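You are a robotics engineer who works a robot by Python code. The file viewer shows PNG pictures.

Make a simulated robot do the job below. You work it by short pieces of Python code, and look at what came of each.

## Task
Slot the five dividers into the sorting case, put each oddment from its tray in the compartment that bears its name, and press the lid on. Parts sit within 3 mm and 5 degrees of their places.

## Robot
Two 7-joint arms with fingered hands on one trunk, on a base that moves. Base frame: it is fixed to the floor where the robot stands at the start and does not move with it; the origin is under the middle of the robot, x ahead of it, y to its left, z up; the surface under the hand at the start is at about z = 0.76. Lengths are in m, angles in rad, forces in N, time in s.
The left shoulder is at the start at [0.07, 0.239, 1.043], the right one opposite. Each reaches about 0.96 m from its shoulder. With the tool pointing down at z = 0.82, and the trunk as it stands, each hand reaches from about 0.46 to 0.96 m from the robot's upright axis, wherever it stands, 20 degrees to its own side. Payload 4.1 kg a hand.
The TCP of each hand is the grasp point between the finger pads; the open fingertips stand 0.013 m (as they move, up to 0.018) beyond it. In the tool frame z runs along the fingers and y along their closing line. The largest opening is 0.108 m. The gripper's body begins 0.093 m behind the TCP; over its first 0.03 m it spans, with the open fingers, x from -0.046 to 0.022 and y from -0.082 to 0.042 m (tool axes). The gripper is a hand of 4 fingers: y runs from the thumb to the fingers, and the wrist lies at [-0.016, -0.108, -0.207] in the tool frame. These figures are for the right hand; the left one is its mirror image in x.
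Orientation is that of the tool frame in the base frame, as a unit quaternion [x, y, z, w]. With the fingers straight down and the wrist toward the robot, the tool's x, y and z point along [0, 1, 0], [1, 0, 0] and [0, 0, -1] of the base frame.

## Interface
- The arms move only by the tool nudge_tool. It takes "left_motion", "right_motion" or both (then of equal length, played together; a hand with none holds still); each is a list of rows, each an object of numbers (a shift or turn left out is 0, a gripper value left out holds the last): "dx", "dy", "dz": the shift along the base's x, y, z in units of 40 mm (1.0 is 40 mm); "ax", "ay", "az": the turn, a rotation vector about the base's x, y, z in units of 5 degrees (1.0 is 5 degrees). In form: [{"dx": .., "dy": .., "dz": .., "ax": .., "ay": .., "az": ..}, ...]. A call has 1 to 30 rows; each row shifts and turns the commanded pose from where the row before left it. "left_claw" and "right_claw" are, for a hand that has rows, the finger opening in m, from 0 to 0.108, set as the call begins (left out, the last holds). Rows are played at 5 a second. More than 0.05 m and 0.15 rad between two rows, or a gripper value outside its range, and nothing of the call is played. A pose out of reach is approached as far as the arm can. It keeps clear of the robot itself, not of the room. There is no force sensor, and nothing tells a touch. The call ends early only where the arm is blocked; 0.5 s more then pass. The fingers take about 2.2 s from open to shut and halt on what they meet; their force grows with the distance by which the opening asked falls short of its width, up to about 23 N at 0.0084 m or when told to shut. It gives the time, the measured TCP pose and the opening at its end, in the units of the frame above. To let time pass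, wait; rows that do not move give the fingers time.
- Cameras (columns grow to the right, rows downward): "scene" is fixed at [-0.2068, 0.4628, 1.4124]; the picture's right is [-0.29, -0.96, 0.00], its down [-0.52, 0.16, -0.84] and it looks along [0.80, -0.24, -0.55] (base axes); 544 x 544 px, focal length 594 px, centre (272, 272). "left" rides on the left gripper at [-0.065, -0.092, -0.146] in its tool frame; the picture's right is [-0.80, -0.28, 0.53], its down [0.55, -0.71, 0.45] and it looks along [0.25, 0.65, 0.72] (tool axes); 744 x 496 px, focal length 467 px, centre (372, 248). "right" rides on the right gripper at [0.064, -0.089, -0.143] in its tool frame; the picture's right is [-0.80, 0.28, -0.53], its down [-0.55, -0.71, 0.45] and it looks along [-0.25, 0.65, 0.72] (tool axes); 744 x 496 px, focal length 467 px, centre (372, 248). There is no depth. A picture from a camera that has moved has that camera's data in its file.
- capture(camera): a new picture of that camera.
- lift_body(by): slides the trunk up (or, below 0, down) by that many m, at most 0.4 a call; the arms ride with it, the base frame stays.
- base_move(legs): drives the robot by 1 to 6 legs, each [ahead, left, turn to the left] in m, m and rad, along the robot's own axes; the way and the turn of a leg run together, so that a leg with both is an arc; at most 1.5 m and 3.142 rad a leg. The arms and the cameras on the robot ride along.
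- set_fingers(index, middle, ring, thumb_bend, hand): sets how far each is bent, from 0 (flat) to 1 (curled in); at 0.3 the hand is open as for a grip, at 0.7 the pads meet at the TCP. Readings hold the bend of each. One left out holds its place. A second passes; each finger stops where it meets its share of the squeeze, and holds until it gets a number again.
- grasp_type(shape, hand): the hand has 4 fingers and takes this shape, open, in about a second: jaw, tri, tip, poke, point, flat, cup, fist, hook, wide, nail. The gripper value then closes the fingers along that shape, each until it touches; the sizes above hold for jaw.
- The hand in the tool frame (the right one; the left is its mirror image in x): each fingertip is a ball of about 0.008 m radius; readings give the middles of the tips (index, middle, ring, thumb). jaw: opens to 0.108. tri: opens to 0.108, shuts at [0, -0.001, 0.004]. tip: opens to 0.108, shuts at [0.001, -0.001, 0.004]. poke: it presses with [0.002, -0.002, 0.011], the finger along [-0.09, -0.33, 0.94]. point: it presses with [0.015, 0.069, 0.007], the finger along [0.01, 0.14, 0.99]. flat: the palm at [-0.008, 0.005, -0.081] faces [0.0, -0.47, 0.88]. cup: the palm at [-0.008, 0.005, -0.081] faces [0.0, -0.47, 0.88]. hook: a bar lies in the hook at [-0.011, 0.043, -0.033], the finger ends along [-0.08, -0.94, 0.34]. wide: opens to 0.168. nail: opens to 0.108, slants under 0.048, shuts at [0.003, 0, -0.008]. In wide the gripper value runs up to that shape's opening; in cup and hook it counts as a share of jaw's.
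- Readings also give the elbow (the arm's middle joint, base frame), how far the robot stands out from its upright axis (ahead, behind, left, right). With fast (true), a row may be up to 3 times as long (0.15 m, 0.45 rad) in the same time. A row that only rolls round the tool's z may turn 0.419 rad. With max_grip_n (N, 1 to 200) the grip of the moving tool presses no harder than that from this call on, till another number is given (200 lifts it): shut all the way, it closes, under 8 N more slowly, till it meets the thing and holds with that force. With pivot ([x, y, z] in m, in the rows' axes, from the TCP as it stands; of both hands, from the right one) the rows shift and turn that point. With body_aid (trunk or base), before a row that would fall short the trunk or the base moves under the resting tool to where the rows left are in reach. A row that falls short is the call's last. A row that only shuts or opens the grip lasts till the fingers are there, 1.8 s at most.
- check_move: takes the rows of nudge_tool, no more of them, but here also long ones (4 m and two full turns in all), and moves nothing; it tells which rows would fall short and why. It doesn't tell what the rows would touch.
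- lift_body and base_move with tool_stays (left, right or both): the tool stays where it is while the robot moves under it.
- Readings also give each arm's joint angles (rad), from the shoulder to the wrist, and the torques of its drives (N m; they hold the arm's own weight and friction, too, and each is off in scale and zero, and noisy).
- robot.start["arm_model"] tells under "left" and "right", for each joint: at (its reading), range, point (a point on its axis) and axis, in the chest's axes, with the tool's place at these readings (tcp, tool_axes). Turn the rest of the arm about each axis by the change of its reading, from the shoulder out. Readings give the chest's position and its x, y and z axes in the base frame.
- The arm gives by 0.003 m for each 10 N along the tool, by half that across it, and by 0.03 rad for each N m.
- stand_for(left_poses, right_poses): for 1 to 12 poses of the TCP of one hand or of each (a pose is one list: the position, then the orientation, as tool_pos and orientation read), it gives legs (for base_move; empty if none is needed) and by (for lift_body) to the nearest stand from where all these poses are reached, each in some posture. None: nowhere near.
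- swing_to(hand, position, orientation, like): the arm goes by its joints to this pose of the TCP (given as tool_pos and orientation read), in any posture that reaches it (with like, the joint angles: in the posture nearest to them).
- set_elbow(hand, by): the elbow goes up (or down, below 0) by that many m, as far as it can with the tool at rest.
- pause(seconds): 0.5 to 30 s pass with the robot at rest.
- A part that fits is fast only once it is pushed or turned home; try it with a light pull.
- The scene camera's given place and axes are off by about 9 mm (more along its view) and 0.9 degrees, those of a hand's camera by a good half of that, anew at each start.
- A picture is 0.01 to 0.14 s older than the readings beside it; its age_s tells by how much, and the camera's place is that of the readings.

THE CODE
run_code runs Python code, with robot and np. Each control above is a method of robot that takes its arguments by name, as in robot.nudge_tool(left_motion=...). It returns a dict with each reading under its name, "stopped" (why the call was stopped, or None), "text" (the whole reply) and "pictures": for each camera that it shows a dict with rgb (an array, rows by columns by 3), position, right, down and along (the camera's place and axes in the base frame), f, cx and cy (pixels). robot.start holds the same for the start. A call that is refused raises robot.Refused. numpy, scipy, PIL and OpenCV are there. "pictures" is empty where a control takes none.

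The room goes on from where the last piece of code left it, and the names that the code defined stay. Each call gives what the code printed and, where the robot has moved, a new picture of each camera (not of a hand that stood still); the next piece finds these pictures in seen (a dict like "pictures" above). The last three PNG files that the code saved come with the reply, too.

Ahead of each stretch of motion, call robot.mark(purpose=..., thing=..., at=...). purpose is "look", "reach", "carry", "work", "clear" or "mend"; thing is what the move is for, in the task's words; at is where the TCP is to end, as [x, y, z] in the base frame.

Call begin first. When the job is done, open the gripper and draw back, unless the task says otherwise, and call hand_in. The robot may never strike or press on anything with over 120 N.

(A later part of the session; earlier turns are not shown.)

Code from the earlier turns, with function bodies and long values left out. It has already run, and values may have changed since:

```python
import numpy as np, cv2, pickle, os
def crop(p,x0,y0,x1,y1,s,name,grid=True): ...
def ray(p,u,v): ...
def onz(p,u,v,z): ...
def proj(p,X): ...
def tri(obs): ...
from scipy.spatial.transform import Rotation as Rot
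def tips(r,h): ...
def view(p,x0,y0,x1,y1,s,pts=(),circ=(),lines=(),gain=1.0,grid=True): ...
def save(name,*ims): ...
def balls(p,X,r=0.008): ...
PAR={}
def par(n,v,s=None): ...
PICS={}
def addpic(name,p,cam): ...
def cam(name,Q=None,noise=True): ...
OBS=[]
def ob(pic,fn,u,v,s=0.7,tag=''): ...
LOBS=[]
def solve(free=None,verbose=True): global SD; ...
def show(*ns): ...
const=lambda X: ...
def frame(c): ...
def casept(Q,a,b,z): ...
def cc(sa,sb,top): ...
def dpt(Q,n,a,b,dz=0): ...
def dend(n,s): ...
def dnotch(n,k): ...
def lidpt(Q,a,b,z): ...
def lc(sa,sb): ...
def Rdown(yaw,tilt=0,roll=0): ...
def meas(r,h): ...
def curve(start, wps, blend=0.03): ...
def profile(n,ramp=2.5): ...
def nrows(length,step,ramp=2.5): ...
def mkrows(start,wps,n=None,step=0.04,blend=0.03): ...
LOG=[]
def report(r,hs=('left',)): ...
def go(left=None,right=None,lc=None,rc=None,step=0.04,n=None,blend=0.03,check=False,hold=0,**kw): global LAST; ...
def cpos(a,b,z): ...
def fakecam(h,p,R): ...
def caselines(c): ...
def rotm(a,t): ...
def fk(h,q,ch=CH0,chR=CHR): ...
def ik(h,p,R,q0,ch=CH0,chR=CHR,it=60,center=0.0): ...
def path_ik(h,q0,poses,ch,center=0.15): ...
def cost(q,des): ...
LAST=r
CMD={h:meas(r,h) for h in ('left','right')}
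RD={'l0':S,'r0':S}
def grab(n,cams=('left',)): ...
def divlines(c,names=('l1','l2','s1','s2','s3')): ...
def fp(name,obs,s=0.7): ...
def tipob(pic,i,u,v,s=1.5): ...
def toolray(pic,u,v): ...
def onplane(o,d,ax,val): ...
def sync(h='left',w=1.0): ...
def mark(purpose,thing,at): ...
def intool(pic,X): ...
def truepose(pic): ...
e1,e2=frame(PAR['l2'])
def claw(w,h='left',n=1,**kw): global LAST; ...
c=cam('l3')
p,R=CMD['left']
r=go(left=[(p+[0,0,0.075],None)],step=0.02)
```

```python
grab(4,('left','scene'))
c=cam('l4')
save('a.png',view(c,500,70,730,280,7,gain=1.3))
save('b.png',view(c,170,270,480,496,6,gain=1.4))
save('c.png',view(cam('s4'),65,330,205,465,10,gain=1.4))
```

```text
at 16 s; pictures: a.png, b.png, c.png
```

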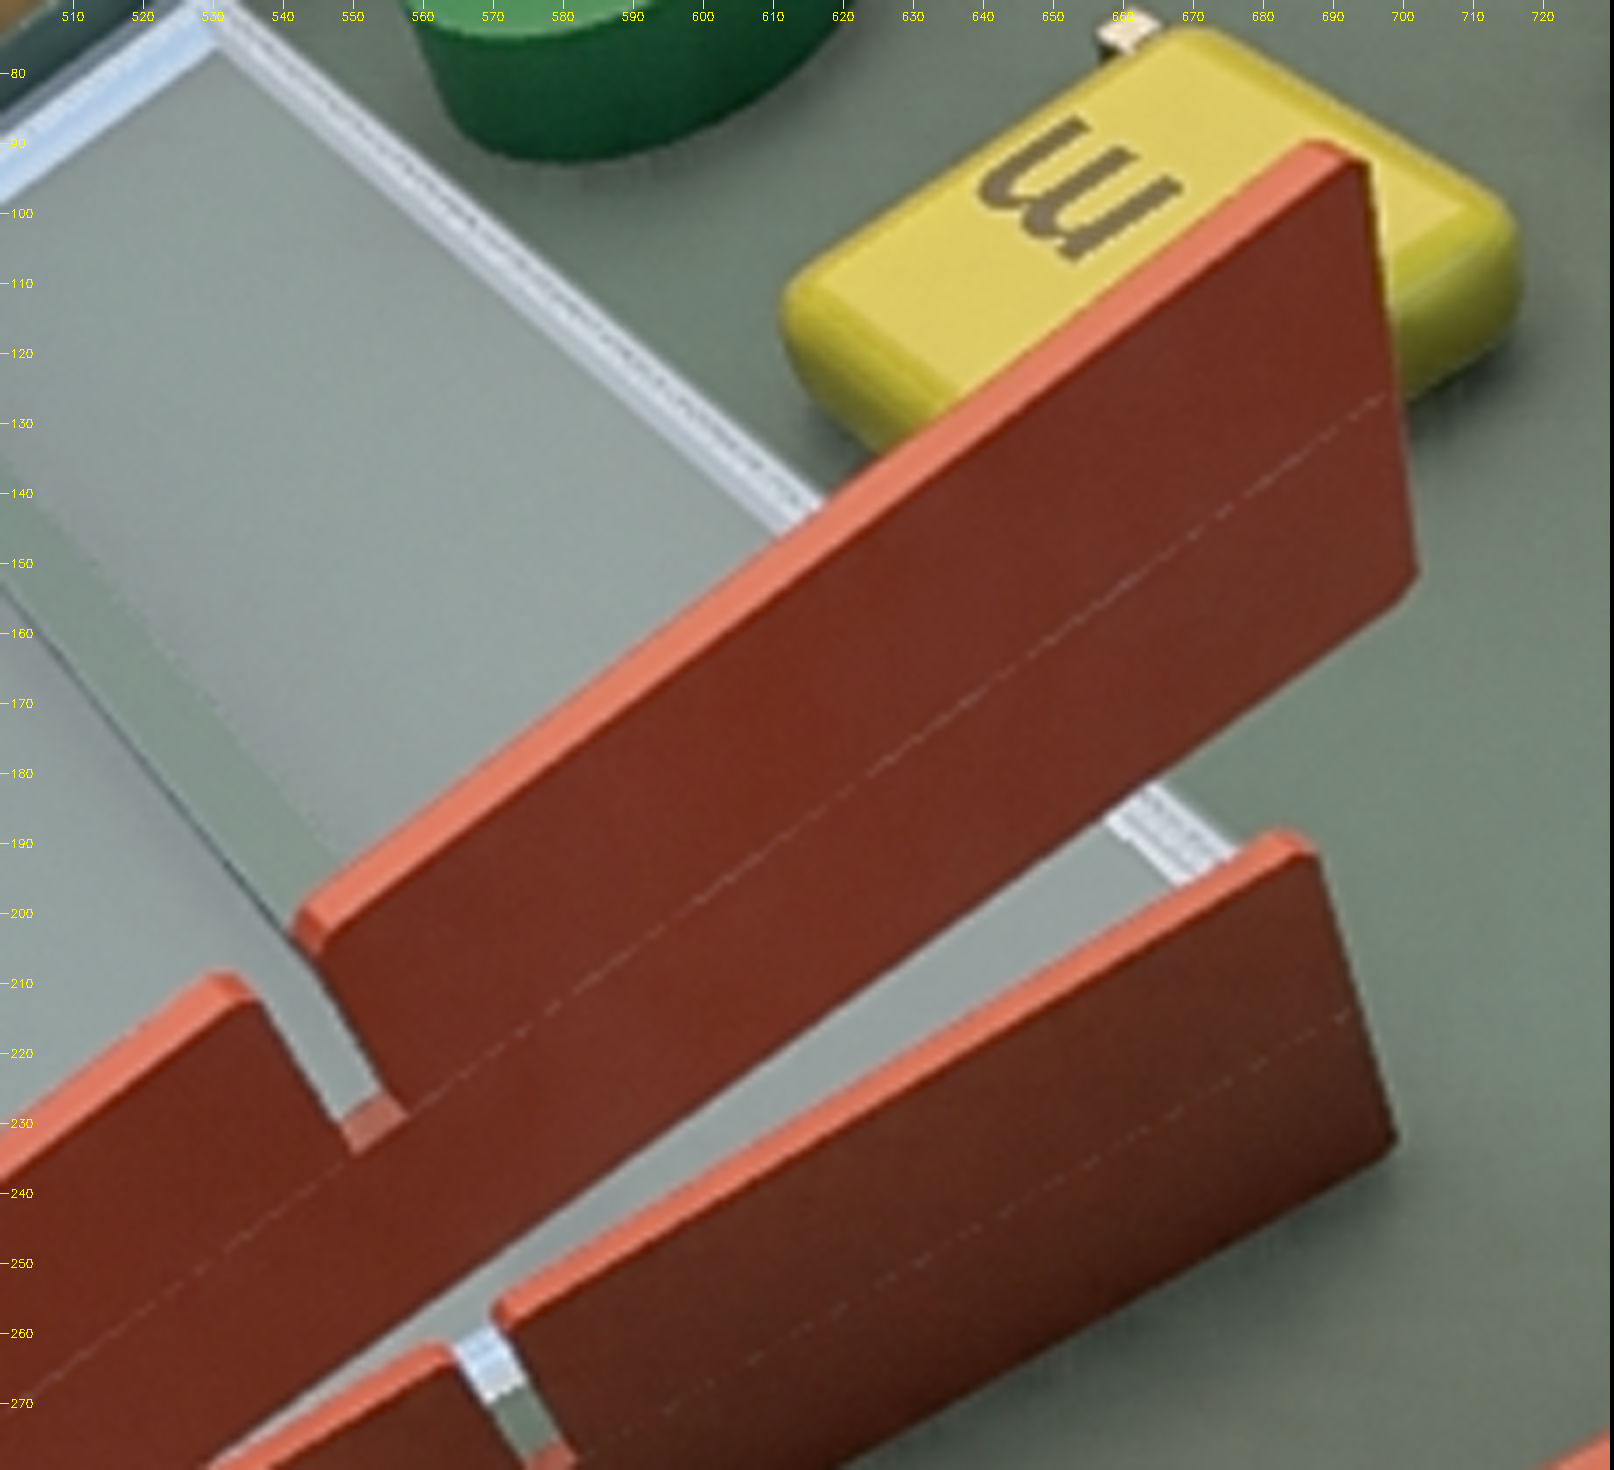

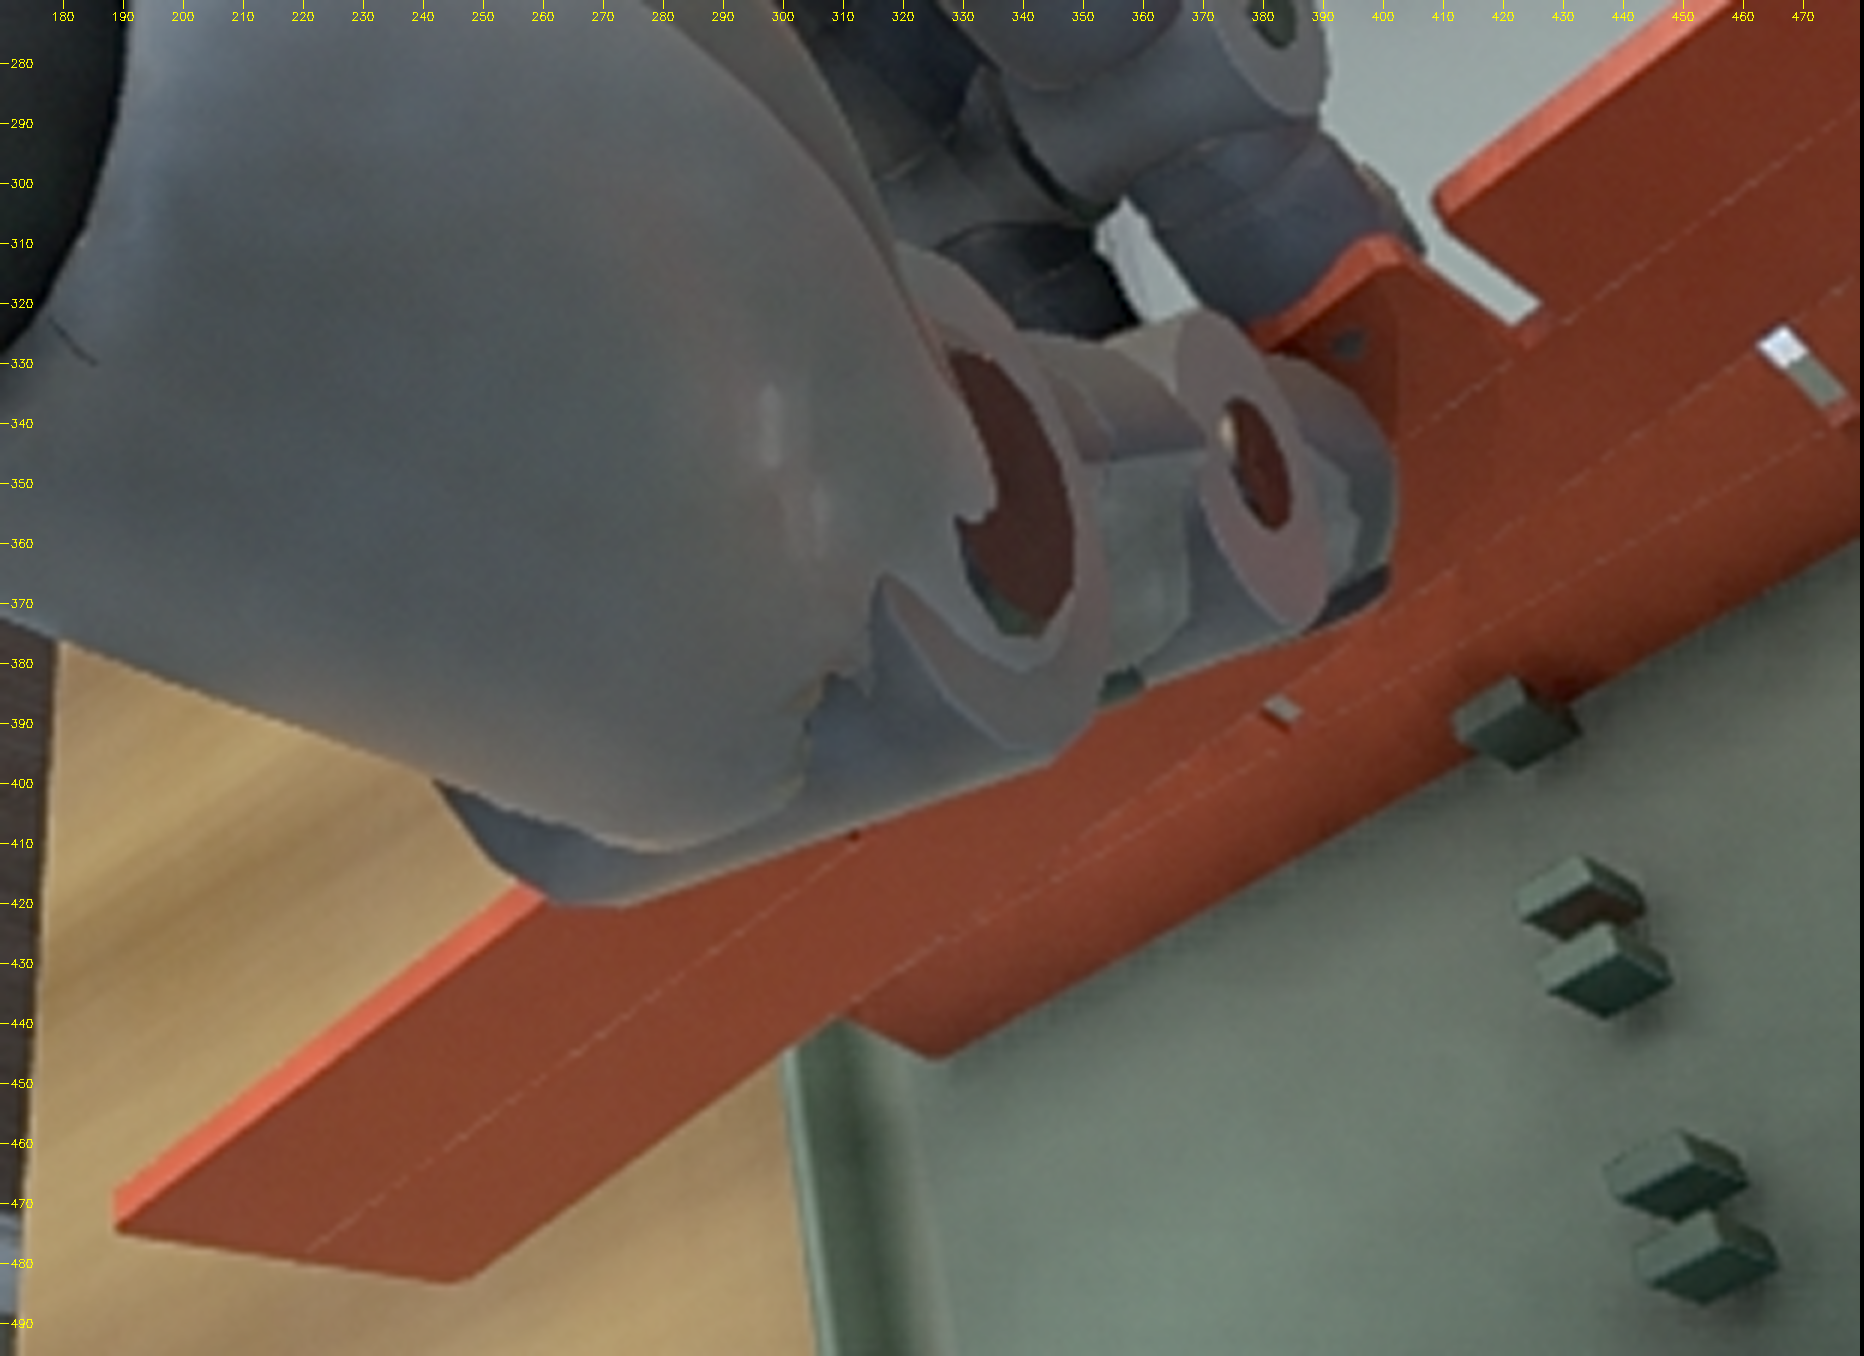

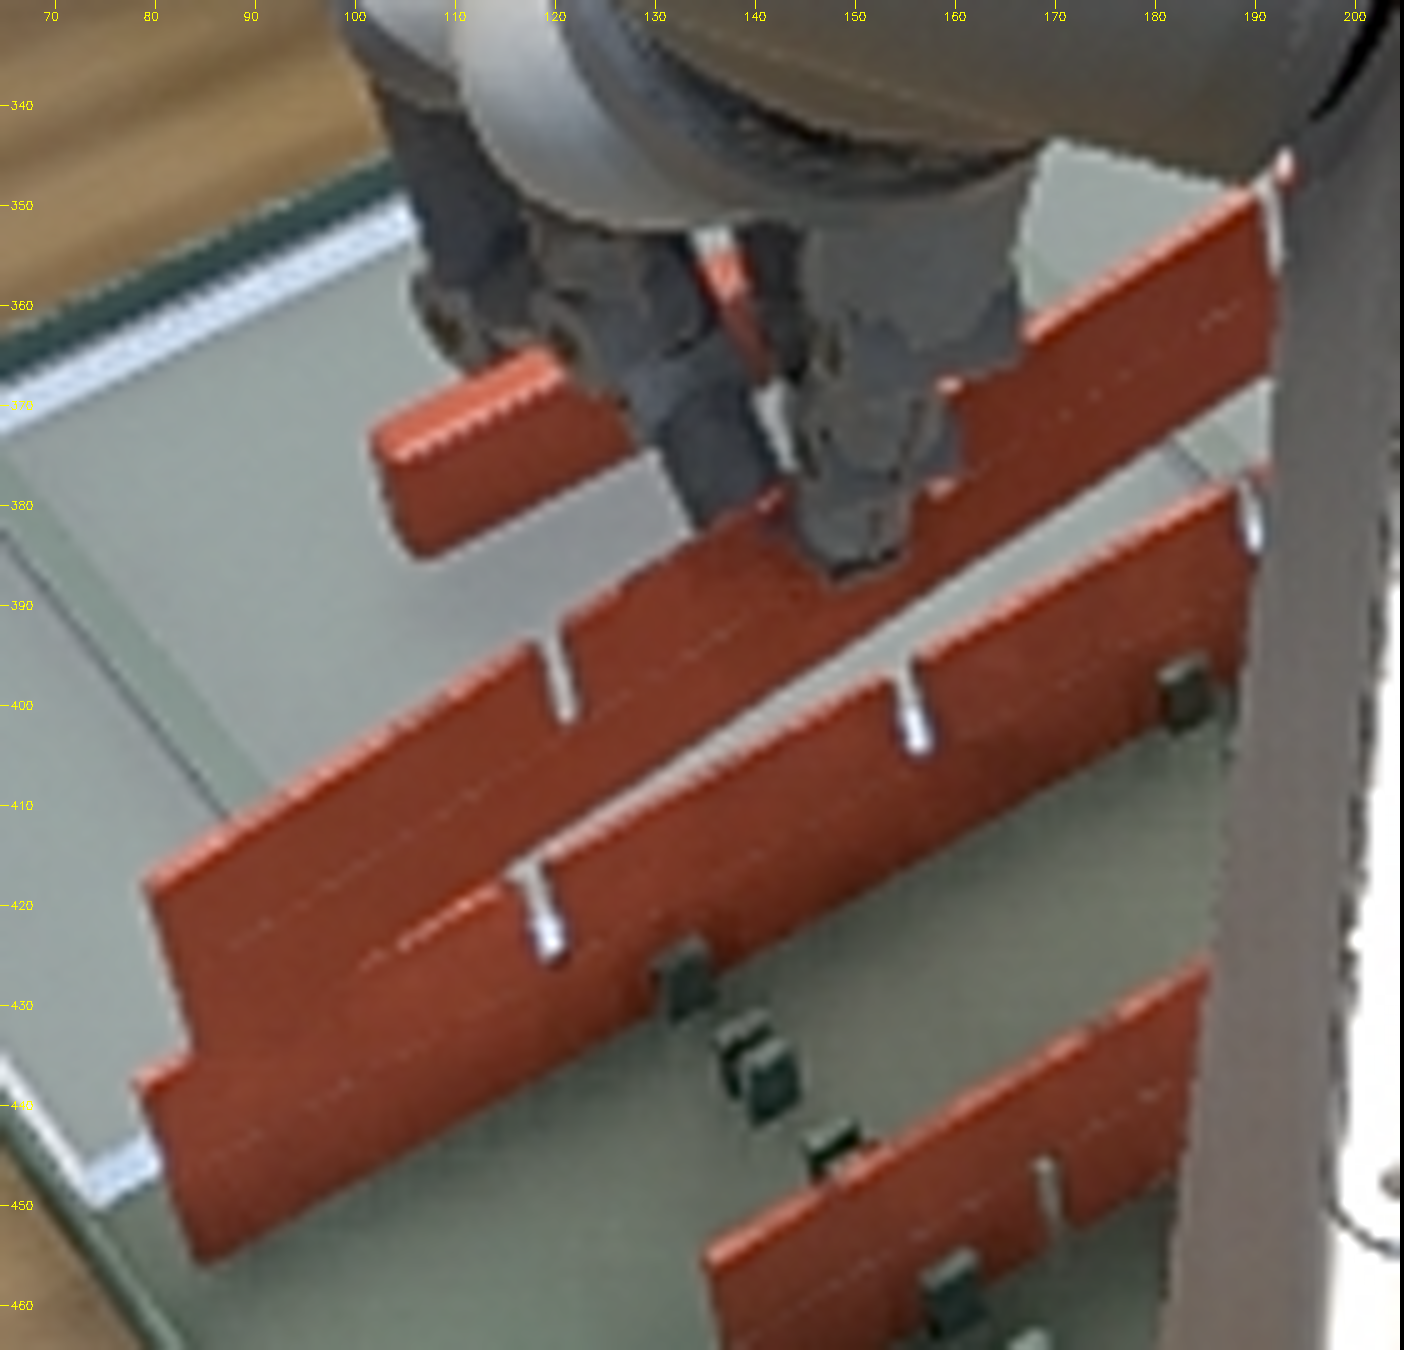

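```python
from scipy.ndimage import map_coordinates, gaussian_filter, gaussian_filter1d
par('pl',[0.2385,0.149,0.033,0.0024,0.0597,0.05,0.0036],[.002,.002,.002,.0005,.001,.001,.001]) # LL,LS,H,T,pitchL,pitchS,notch width
def ppt(Q,n,a,b,z):
    v=Q[n]; return v[:3]+Rot.from_rotvec(v[3:]).apply([a,b,z])
def plate_edges(n,long,c):
    # list of (fnA,fnB,inside point fn, kind)
    v=PAR[n]; loc=Rot.from_rotvec(v[3:]).inv().apply(c['position']-v[:3]); sa=np.sign(loc[0])
    li=0 if long else 1; ks=(-1,0,1) if long else (-.5,.5); pi=4 if long else 5
    def P(a,bl,bp,bw,db,zh,dz): return lambda Q:ppt(Q,n,a*Q['pl'][3]/2,bl*Q['pl'][li]/2+bp*Q['pl'][pi]+bw*Q['pl'][6]/2+db,-zh*Q['pl'][2]+dz)
    E=[]
    cuts=[(-1,0,0,.003)]+[x for k in ks for x in ((0,k,-1,-.003),(0,k,1,.003))]+[(1,0,0,-.003)]
    for i in range(0,len(cuts),2):
        A,B=cuts[i],cuts[i+1]
        E.append((P(-sa,*A,0,0),P(-sa,*B,0,0),P(sa,*A,.5,0),'topfar'))
        E.append((P(sa,*A,0,0),P(sa,*B,0,0),P(sa,*A,.5,0),'topnear'))
        E.append((P(sa,*A,1,0),P(sa,*B,1,0),P(sa,*A,.5,0),'bot'))
    for s in(-1,1): E.append((P(sa,s,0,0,0,0,-.003),P(sa,s,0,0,0,1,.003),P(sa,s,0,0,-s*.01,.5,0),'end'))
    for k in ks:
        for s in(-1,1):
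            z0,z1=((0,-.003),(.5,.002)) if long else ((.5,-.002),(1,.003))
            E.append((P(sa,0,k,s,0,*z0),P(sa,0,k,s,0,*z1),P(sa,0,k,s,s*.01,.5,0),'notch'))
    return E
def isred(c): return c[0]>1.35*c[1] and c[1]<1.55*c[2]+8 and c[0]>35
def sample_edge(pic,A,B,I,rad=3,test=isred,gmin=7,spacing=6,inoff=2.0,pol=None):
    c=cam(pic); im=PICS[pic]['rgb'].astype(np.float32)
    if min((A-c['position'])@c['along'],(B-c['position'])@c['along'])<0.03: return np.zeros((0,2))
    a,b,i=proj(c,A),proj(c,B),proj(c,I); ln=np.linalg.norm(b-a); t=(b-a)/ln; nn=np.array([-t[1],t[0]])
    if nn@(i-a)<0: nn=-nn
    s=np.arange(-rad-3,rad+3.01,0.25); out=[]; m=max(2,int(ln/spacing))
    for f in (np.arange(m)+.5)/m:
        q=a+f*(b-a)
        if not(4<q[0]<im.shape[1]-5 and 4<q[1]<im.shape[0]-5): continue
        G=q+s[:,None,None]*nn+np.array([-1.5,-.5,.5,1.5])[None,:,None]*t
        pr=np.stack([map_coordinates(im[...,k],[G[...,1],G[...,0]],order=1,mode='nearest').mean(1) for k in range(3)],1)
        d=gaussian_filter1d(pr,2,axis=0,order=1)*4
        g=np.linalg.norm(d,axis=1) if pol is None else np.maximum(0,d@pol)
        ok=[j for j in range(1,len(s)-1) if abs(s[j])<=rad and g[j]>=g[j-1] and g[j]>g[j+1] and g[j]>gmin and g[j]>0.25*g[abs(s)<=rad].max()]
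        if not ok: continue
        j=min(ok,key=lambda j:abs(s[j]))
        if test and not test(pr[min(len(s)-1,j+int(inoff*4))]): continue
        w=g[max(0,j-3):j+4]; x=(w*s[max(0,j-3):j+4]).sum()/w.sum()
        x=s[j]+0.25*0.5*(g[j-1]-g[j+1])/(g[j-1]-2*g[j]+g[j+1])
        out.append(q+x*nn)
    return np.array(out).reshape(-1,2)
def drop(tag): 
    LOBS[:]=[o for o in LOBS if o[5]!=tag]; OBS[:]=[o for o in OBS if o[5]!=tag]
def local_solve(free,tags):
    global OBS,LOBS
    O,Lo=OBS,LOBS; OBS=[o for o in O if o[5] in tags]; LOBS=[o for o in Lo if o[5] in tags]
    try: solve(free,verbose=False)
    finally: OBS,LOBS=O,Lo
def fit_plate(n,long,pics,rads=(4,2.5,1.5),free=(),keep=()):
    for rad in rads:
        drop(n)
        for pic in pics:
            for fa,fb,fi,kind in plate_edges(n,long,cam(pic)):
                if PICS[pic]['cam']!='left' and kind in('topnear','notch'): continue
                pol=np.array([-.7,-.55,-.45]) if kind=='topnear' else None
                pts=sample_edge(pic,fa(PAR),fb(PAR),fi(PAR),rad,pol=pol,spacing=3 if kind in('end','notch') else 8)
                if len(pts): LOBS.append((pic,fa,fb,pts,0.6,n))
        local_solve([n]+list(free),[n]+list(keep))
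def plate_lines(n,long,c): return [(proj(c,a(PAR)),proj(c,b(PAR))) for a,b,i,k in plate_edges(n,long,c)]
def lpts(pic,tag): return [q for o in LOBS if o[0]==pic and o[5]==tag for q in o[3]]
def inhand(n,pic):
    o=intool(pic,ppt(PAR,n,0,0,0)); M=np.stack([intool(pic,ppt(PAR,n,*e))-o for e in np.eye(3)],1); return o,Rot.from_matrix(M)
def showhand(n,pic):
    o,R=inhand(n,pic); Rn=Rot.from_matrix(np.array([[0,1,0],[1,0,0],[0,0,-1.]]))
    print(n,'in tool mm',(o*1000).round(2),'roll,pitch,yaw deg',np.degrees((Rn.inv()*R).as_rotvec()).round(2))
def PP(n,a,b,z): return lambda Q:ppt(Q,n,a*Q['pl'][3]/2,b*Q['pl'][0]/2,-z*Q['pl'][2])
p,R=meas(LAST,'left')
par('h4',np.r_[p-0.018*e2,0,0,0.45])
for f,u,v in [(PP('h4',-1,-1,0),694,90),(PP('h4',-1,-1,1),702.5,153.5),(PP('h4',-1,1,0),187,474.5),(PP('h4',-1,1,1),246,483.7),(lambda Q:ppt(Q,'h4',-.0012,-.0597,-.0165),554,231.5),(lambda Q:ppt(Q,'h4',-.0012,0,-.0165),426,326)]: ob('l4',f,u,v,1,'init')
local_solve(['h4'],['init']); drop('init'); showhand('h4','l4')
fit_plate('h4',True,['l4','s4'],free=['pl']); showhand('h4','l4'); show('pl','h4')
c=cam('l4'); save('a.png',view(c,160,70,744,496,3,pts=lpts('l4','h4'),gain=1.3))
```

```text
h4 in tool mm [-16.42   2.59   0.22] roll,pitch,yaw deg [-1.11  3.16  5.45]
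h4 in tool mm [-17.3    1.97  -0.74] roll,pitch,yaw deg [-0.81  2.44  5.67]
pl [0.237  0.149  0.0335 0.0024 0.0589 0.05   0.0027] +- [0.0004 0.002  0.0004 0.0001 0.0001 0.001  0.0001]
h4 [ 0.4272  0.4526  0.8696 -0.0105 -0.0343  0.5042] +- [0.0002 0.0002 0.0003 0.0021 0.0068 0.0006]
at 16 s; pictures: a.png
```

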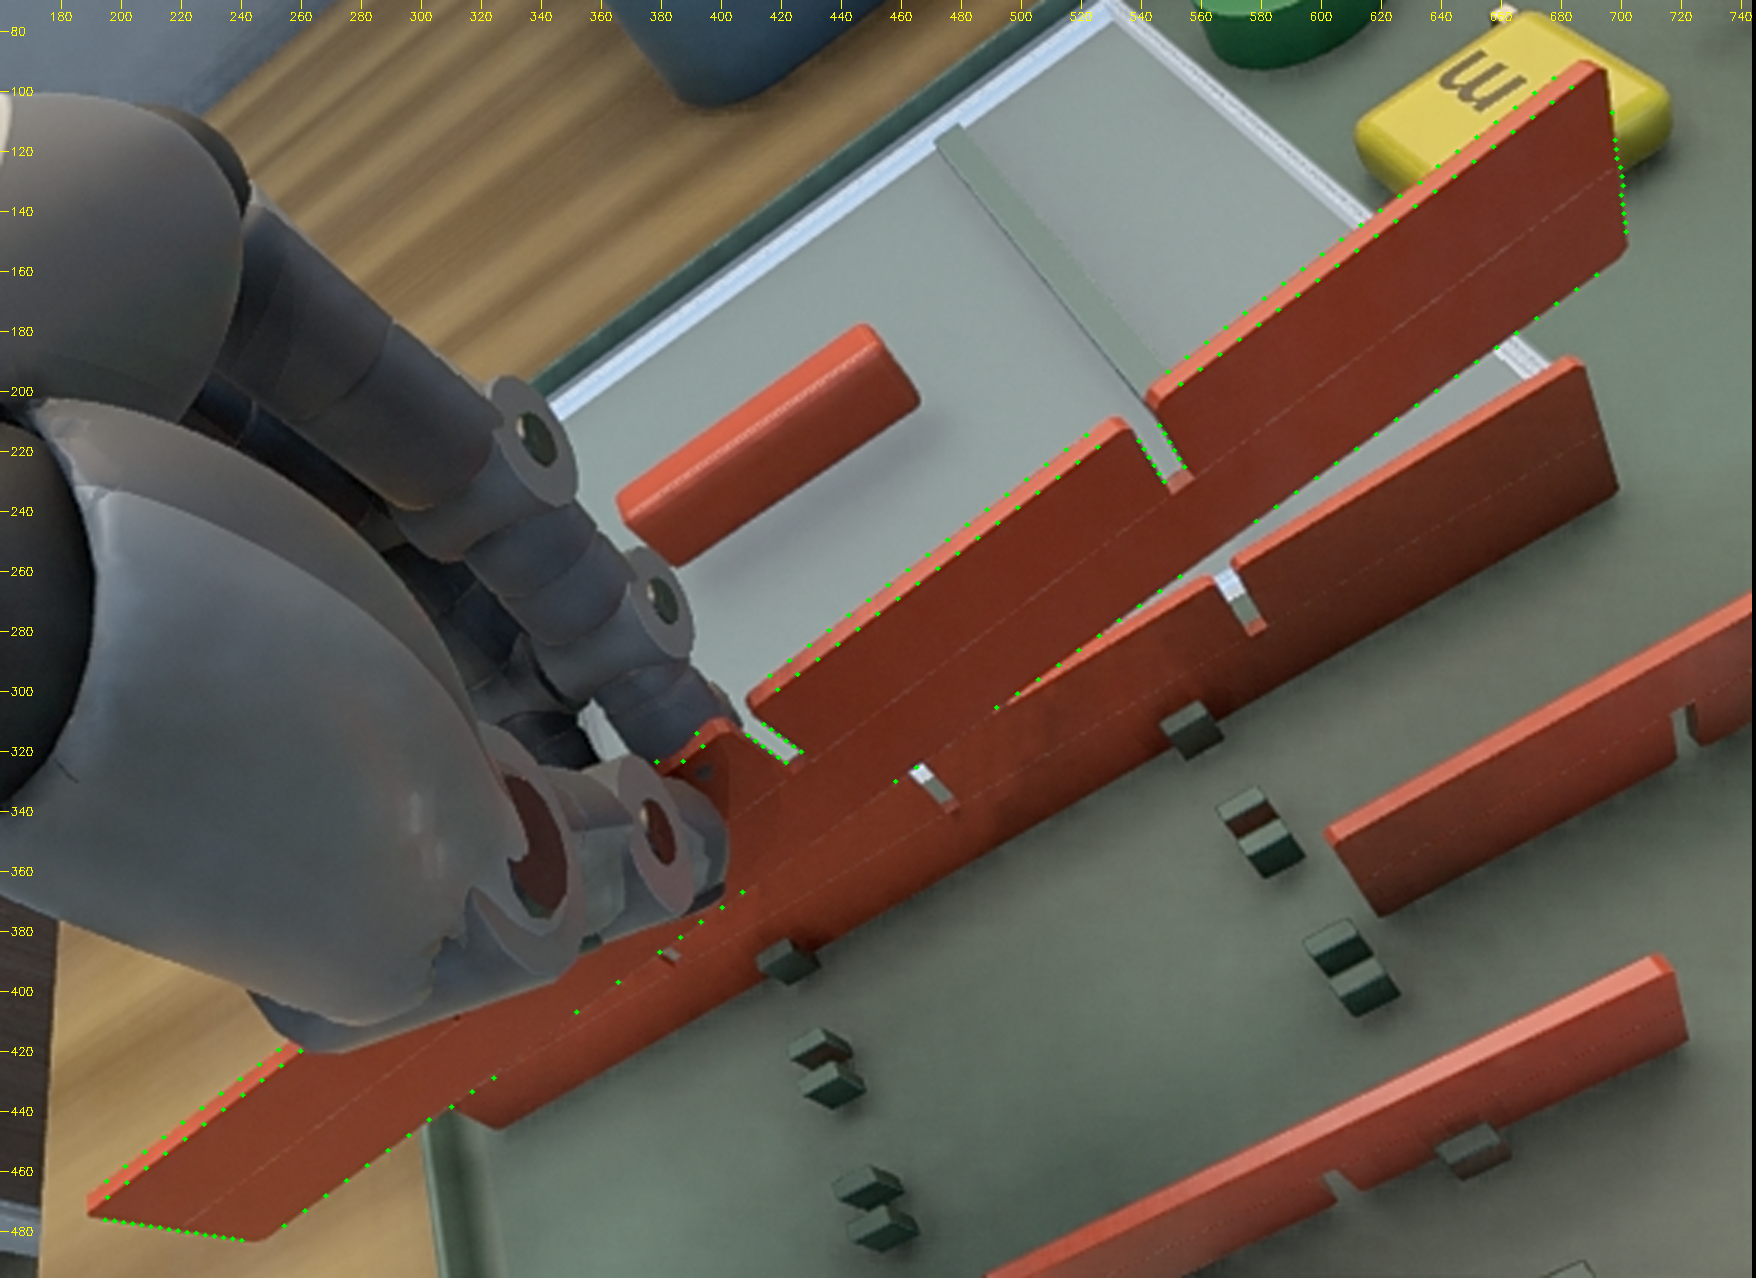

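```python
def plate_edges(n,long,c):
    v=PAR[n]; loc=Rot.from_rotvec(v[3:]).inv().apply(c['position']-v[:3]); sa=np.sign(loc[0])
    li=0 if long else 1; ks=(-1,0,1) if long else (-.5,.5); pi=4 if long else 5
    def P(a,bl,bp,bw,db,zh,dz): return lambda Q:ppt(Q,n,a*Q['pl'][3]/2,bl*Q['pl'][li]/2+bp*Q['pl'][pi]+bw*Q['pl'][6]/2+db,-zh*Q['pl'][2]+dz)
    E=[]
    cuts=[(-1,0,0,.003)]+[x for k in ks for x in ((0,k,-1,-.003),(0,k,1,.003))]+[(1,0,0,-.003)]
    for i in range(0,len(cuts),2):
        A,B=cuts[i],cuts[i+1]
        E.append((P(-sa,*A,0,0),P(-sa,*B,0,0),P(sa,*A,.5,0),'topfar'))
        E.append((P(sa,*A,0,0),P(sa,*B,0,0),P(sa,*A,.5,0),'topnear'))
        E.append((P(sa,*A,1,0),P(sa,*B,1,0),P(sa,*A,.5,0),'bot'))
    for s in(-1,1):
        a=-sa if s*loc[1]>PAR['pl'][li]/2 else sa
        E.append((P(a,s,0,0,0,0,-.003),P(a,s,0,0,0,1,.003),P(a,s,0,0,-s*.01,.5,0),'end'))
    for k in ks:
        if abs(loc[1]-k*PAR['pl'][pi])>0.9*abs(loc[0]): continue
        for s in(-1,1):
            a=-sa if -s*(loc[1]-k*PAR['pl'][pi])>0 else sa
            z0,z1=((0,-.004),(.5,.004)) if long else ((.5,-.002),(1,.006))
            E.append((P(a,0,k,s,0,*z0),P(a,0,k,s,0,*z1),P(a,0,k,s,s*.01,.5,0),'notch'))
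    return E
fit_plate('h4',True,['l4','s4'],free=['pl']); showhand('h4','l4'); show('pl')
def tool_for(n,pic,P,Rw):
    o,Rh=inhand(n,pic); Rt=Rw*Rh.inv(); return P-Rt.apply(o),Rt
Rz=lambda y:Rot.from_euler('z',y)
T=tool_for('h4','l4',cpos(-0.025,0,0.095),Rz(PAR['case'][2])); print(T[0],T[1].apply([0,0,1]))
sync('left',0.7)
mid=(CMD['left'][0]+T[0])/2; mid[2]=0.885
go(left=[(mid,Rot.from_rotvec(0.5*(T[1]*CMD['left'][1].inv()).as_rotvec())*CMD['left'][1],0.2),T],check=True)
```

```text
h4 in tool mm [-17.15   1.28  -1.71] roll,pitch,yaw deg [-1.03  2.33  5.51]
pl [0.2356 0.149  0.0333 0.0024 0.0592 0.05   0.0033] +- [0.0004 0.002  0.0004 0.0001 0.0001 0.001  0.0001]
[0.6239 0.0753 0.8542] [ 0.0319  0.031  -0.999 ]
14 rows every row is in reach
left fingertips at the last pose, as now bent (base frame): [[0.633, 0.069, 0.85], [0.626, 0.086, 0.851], [0.608, 0.098, 0.925], [0.617, 0.073, 0.851]]
at 16 s; pictures: scene
```

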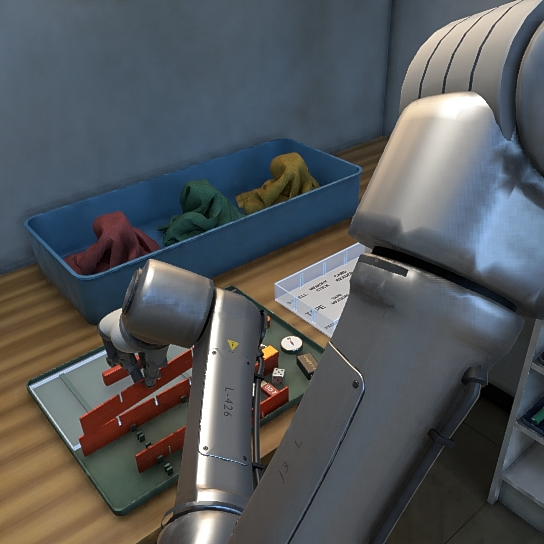

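```python
def arc(T,zmid,bl=0.2,h='left',f=0.5):
    p0,R0=CMD[h]; m=p0+(T[0]-p0)*f; m[2]=zmid
    return [(m,Rot.from_rotvec(f*(T[1]*R0.inv()).as_rotvec())*R0,bl),T]
r=go(left=arc(T,0.885),step=0.036)
print(r['left_fingertips'],r['left_joint angles'],r['left_joint torques'])
def snap(n,cams=('left','right')):
    for c in cams:
        r=robot.capture(camera=c); p=r['pictures'][c]
        addpic(c[0]+str(n),dict(p),c); RD[c[0]+str(n)]=r if c+'_tool_pos' in r else LAST
snap(5)
print(PICS['r5']['position'],PICS['r1']['position'],PICS['l5']['position'])
```

```text
left t 20.0 pos [0.6243 0.0745 0.8539] err mm [ 0.4 -0.8 -0.3] rot err mrad [-1.8  0.7 -3.1] grip 0.0004 stopped None
[[-0.0091, 0.007, 0.0039], [0.0082, 0.0049, 0.0028], [0.0258, -0.0052, -0.0705], [-0.001, -0.007, 0.0029]] [0.464, 0.211, -0.815, 1.637, -0.171, -1.55, 1.211] [16.33, 1.8, 7.04, 9.94, -0.79, 0.32, 0.51]
[ 0.559  -0.2784  1.0228] [ 0.5599 -0.2775  1.0231] [ 0.5511 -0.019   0.9957]
at 20 s; pictures: scene, left
```

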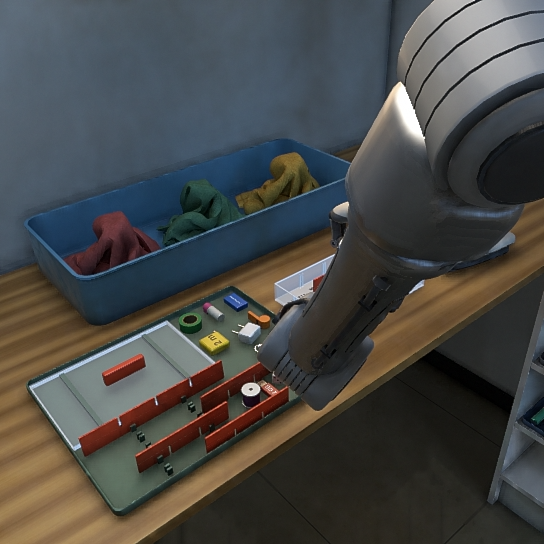

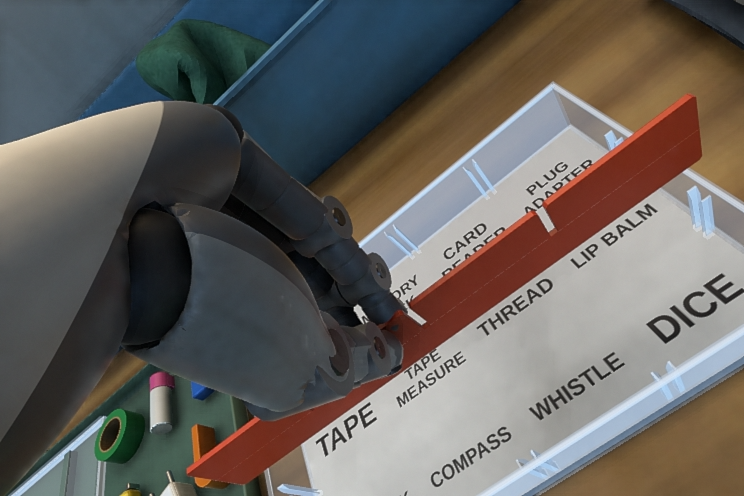

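```python
c=cam('l5')
save('a.png',view(c,530,70,744,290,7,lines=caselines(c)))
save('b.png',view(c,240,440,360,496,8),view(c,375,145,510,270,7))
c=cam('r5')
save('c.png',view(c,0,0,330,330,4,gain=1.2))
```

```text
at 20 s; pictures: a.png, b.png, c.png
```

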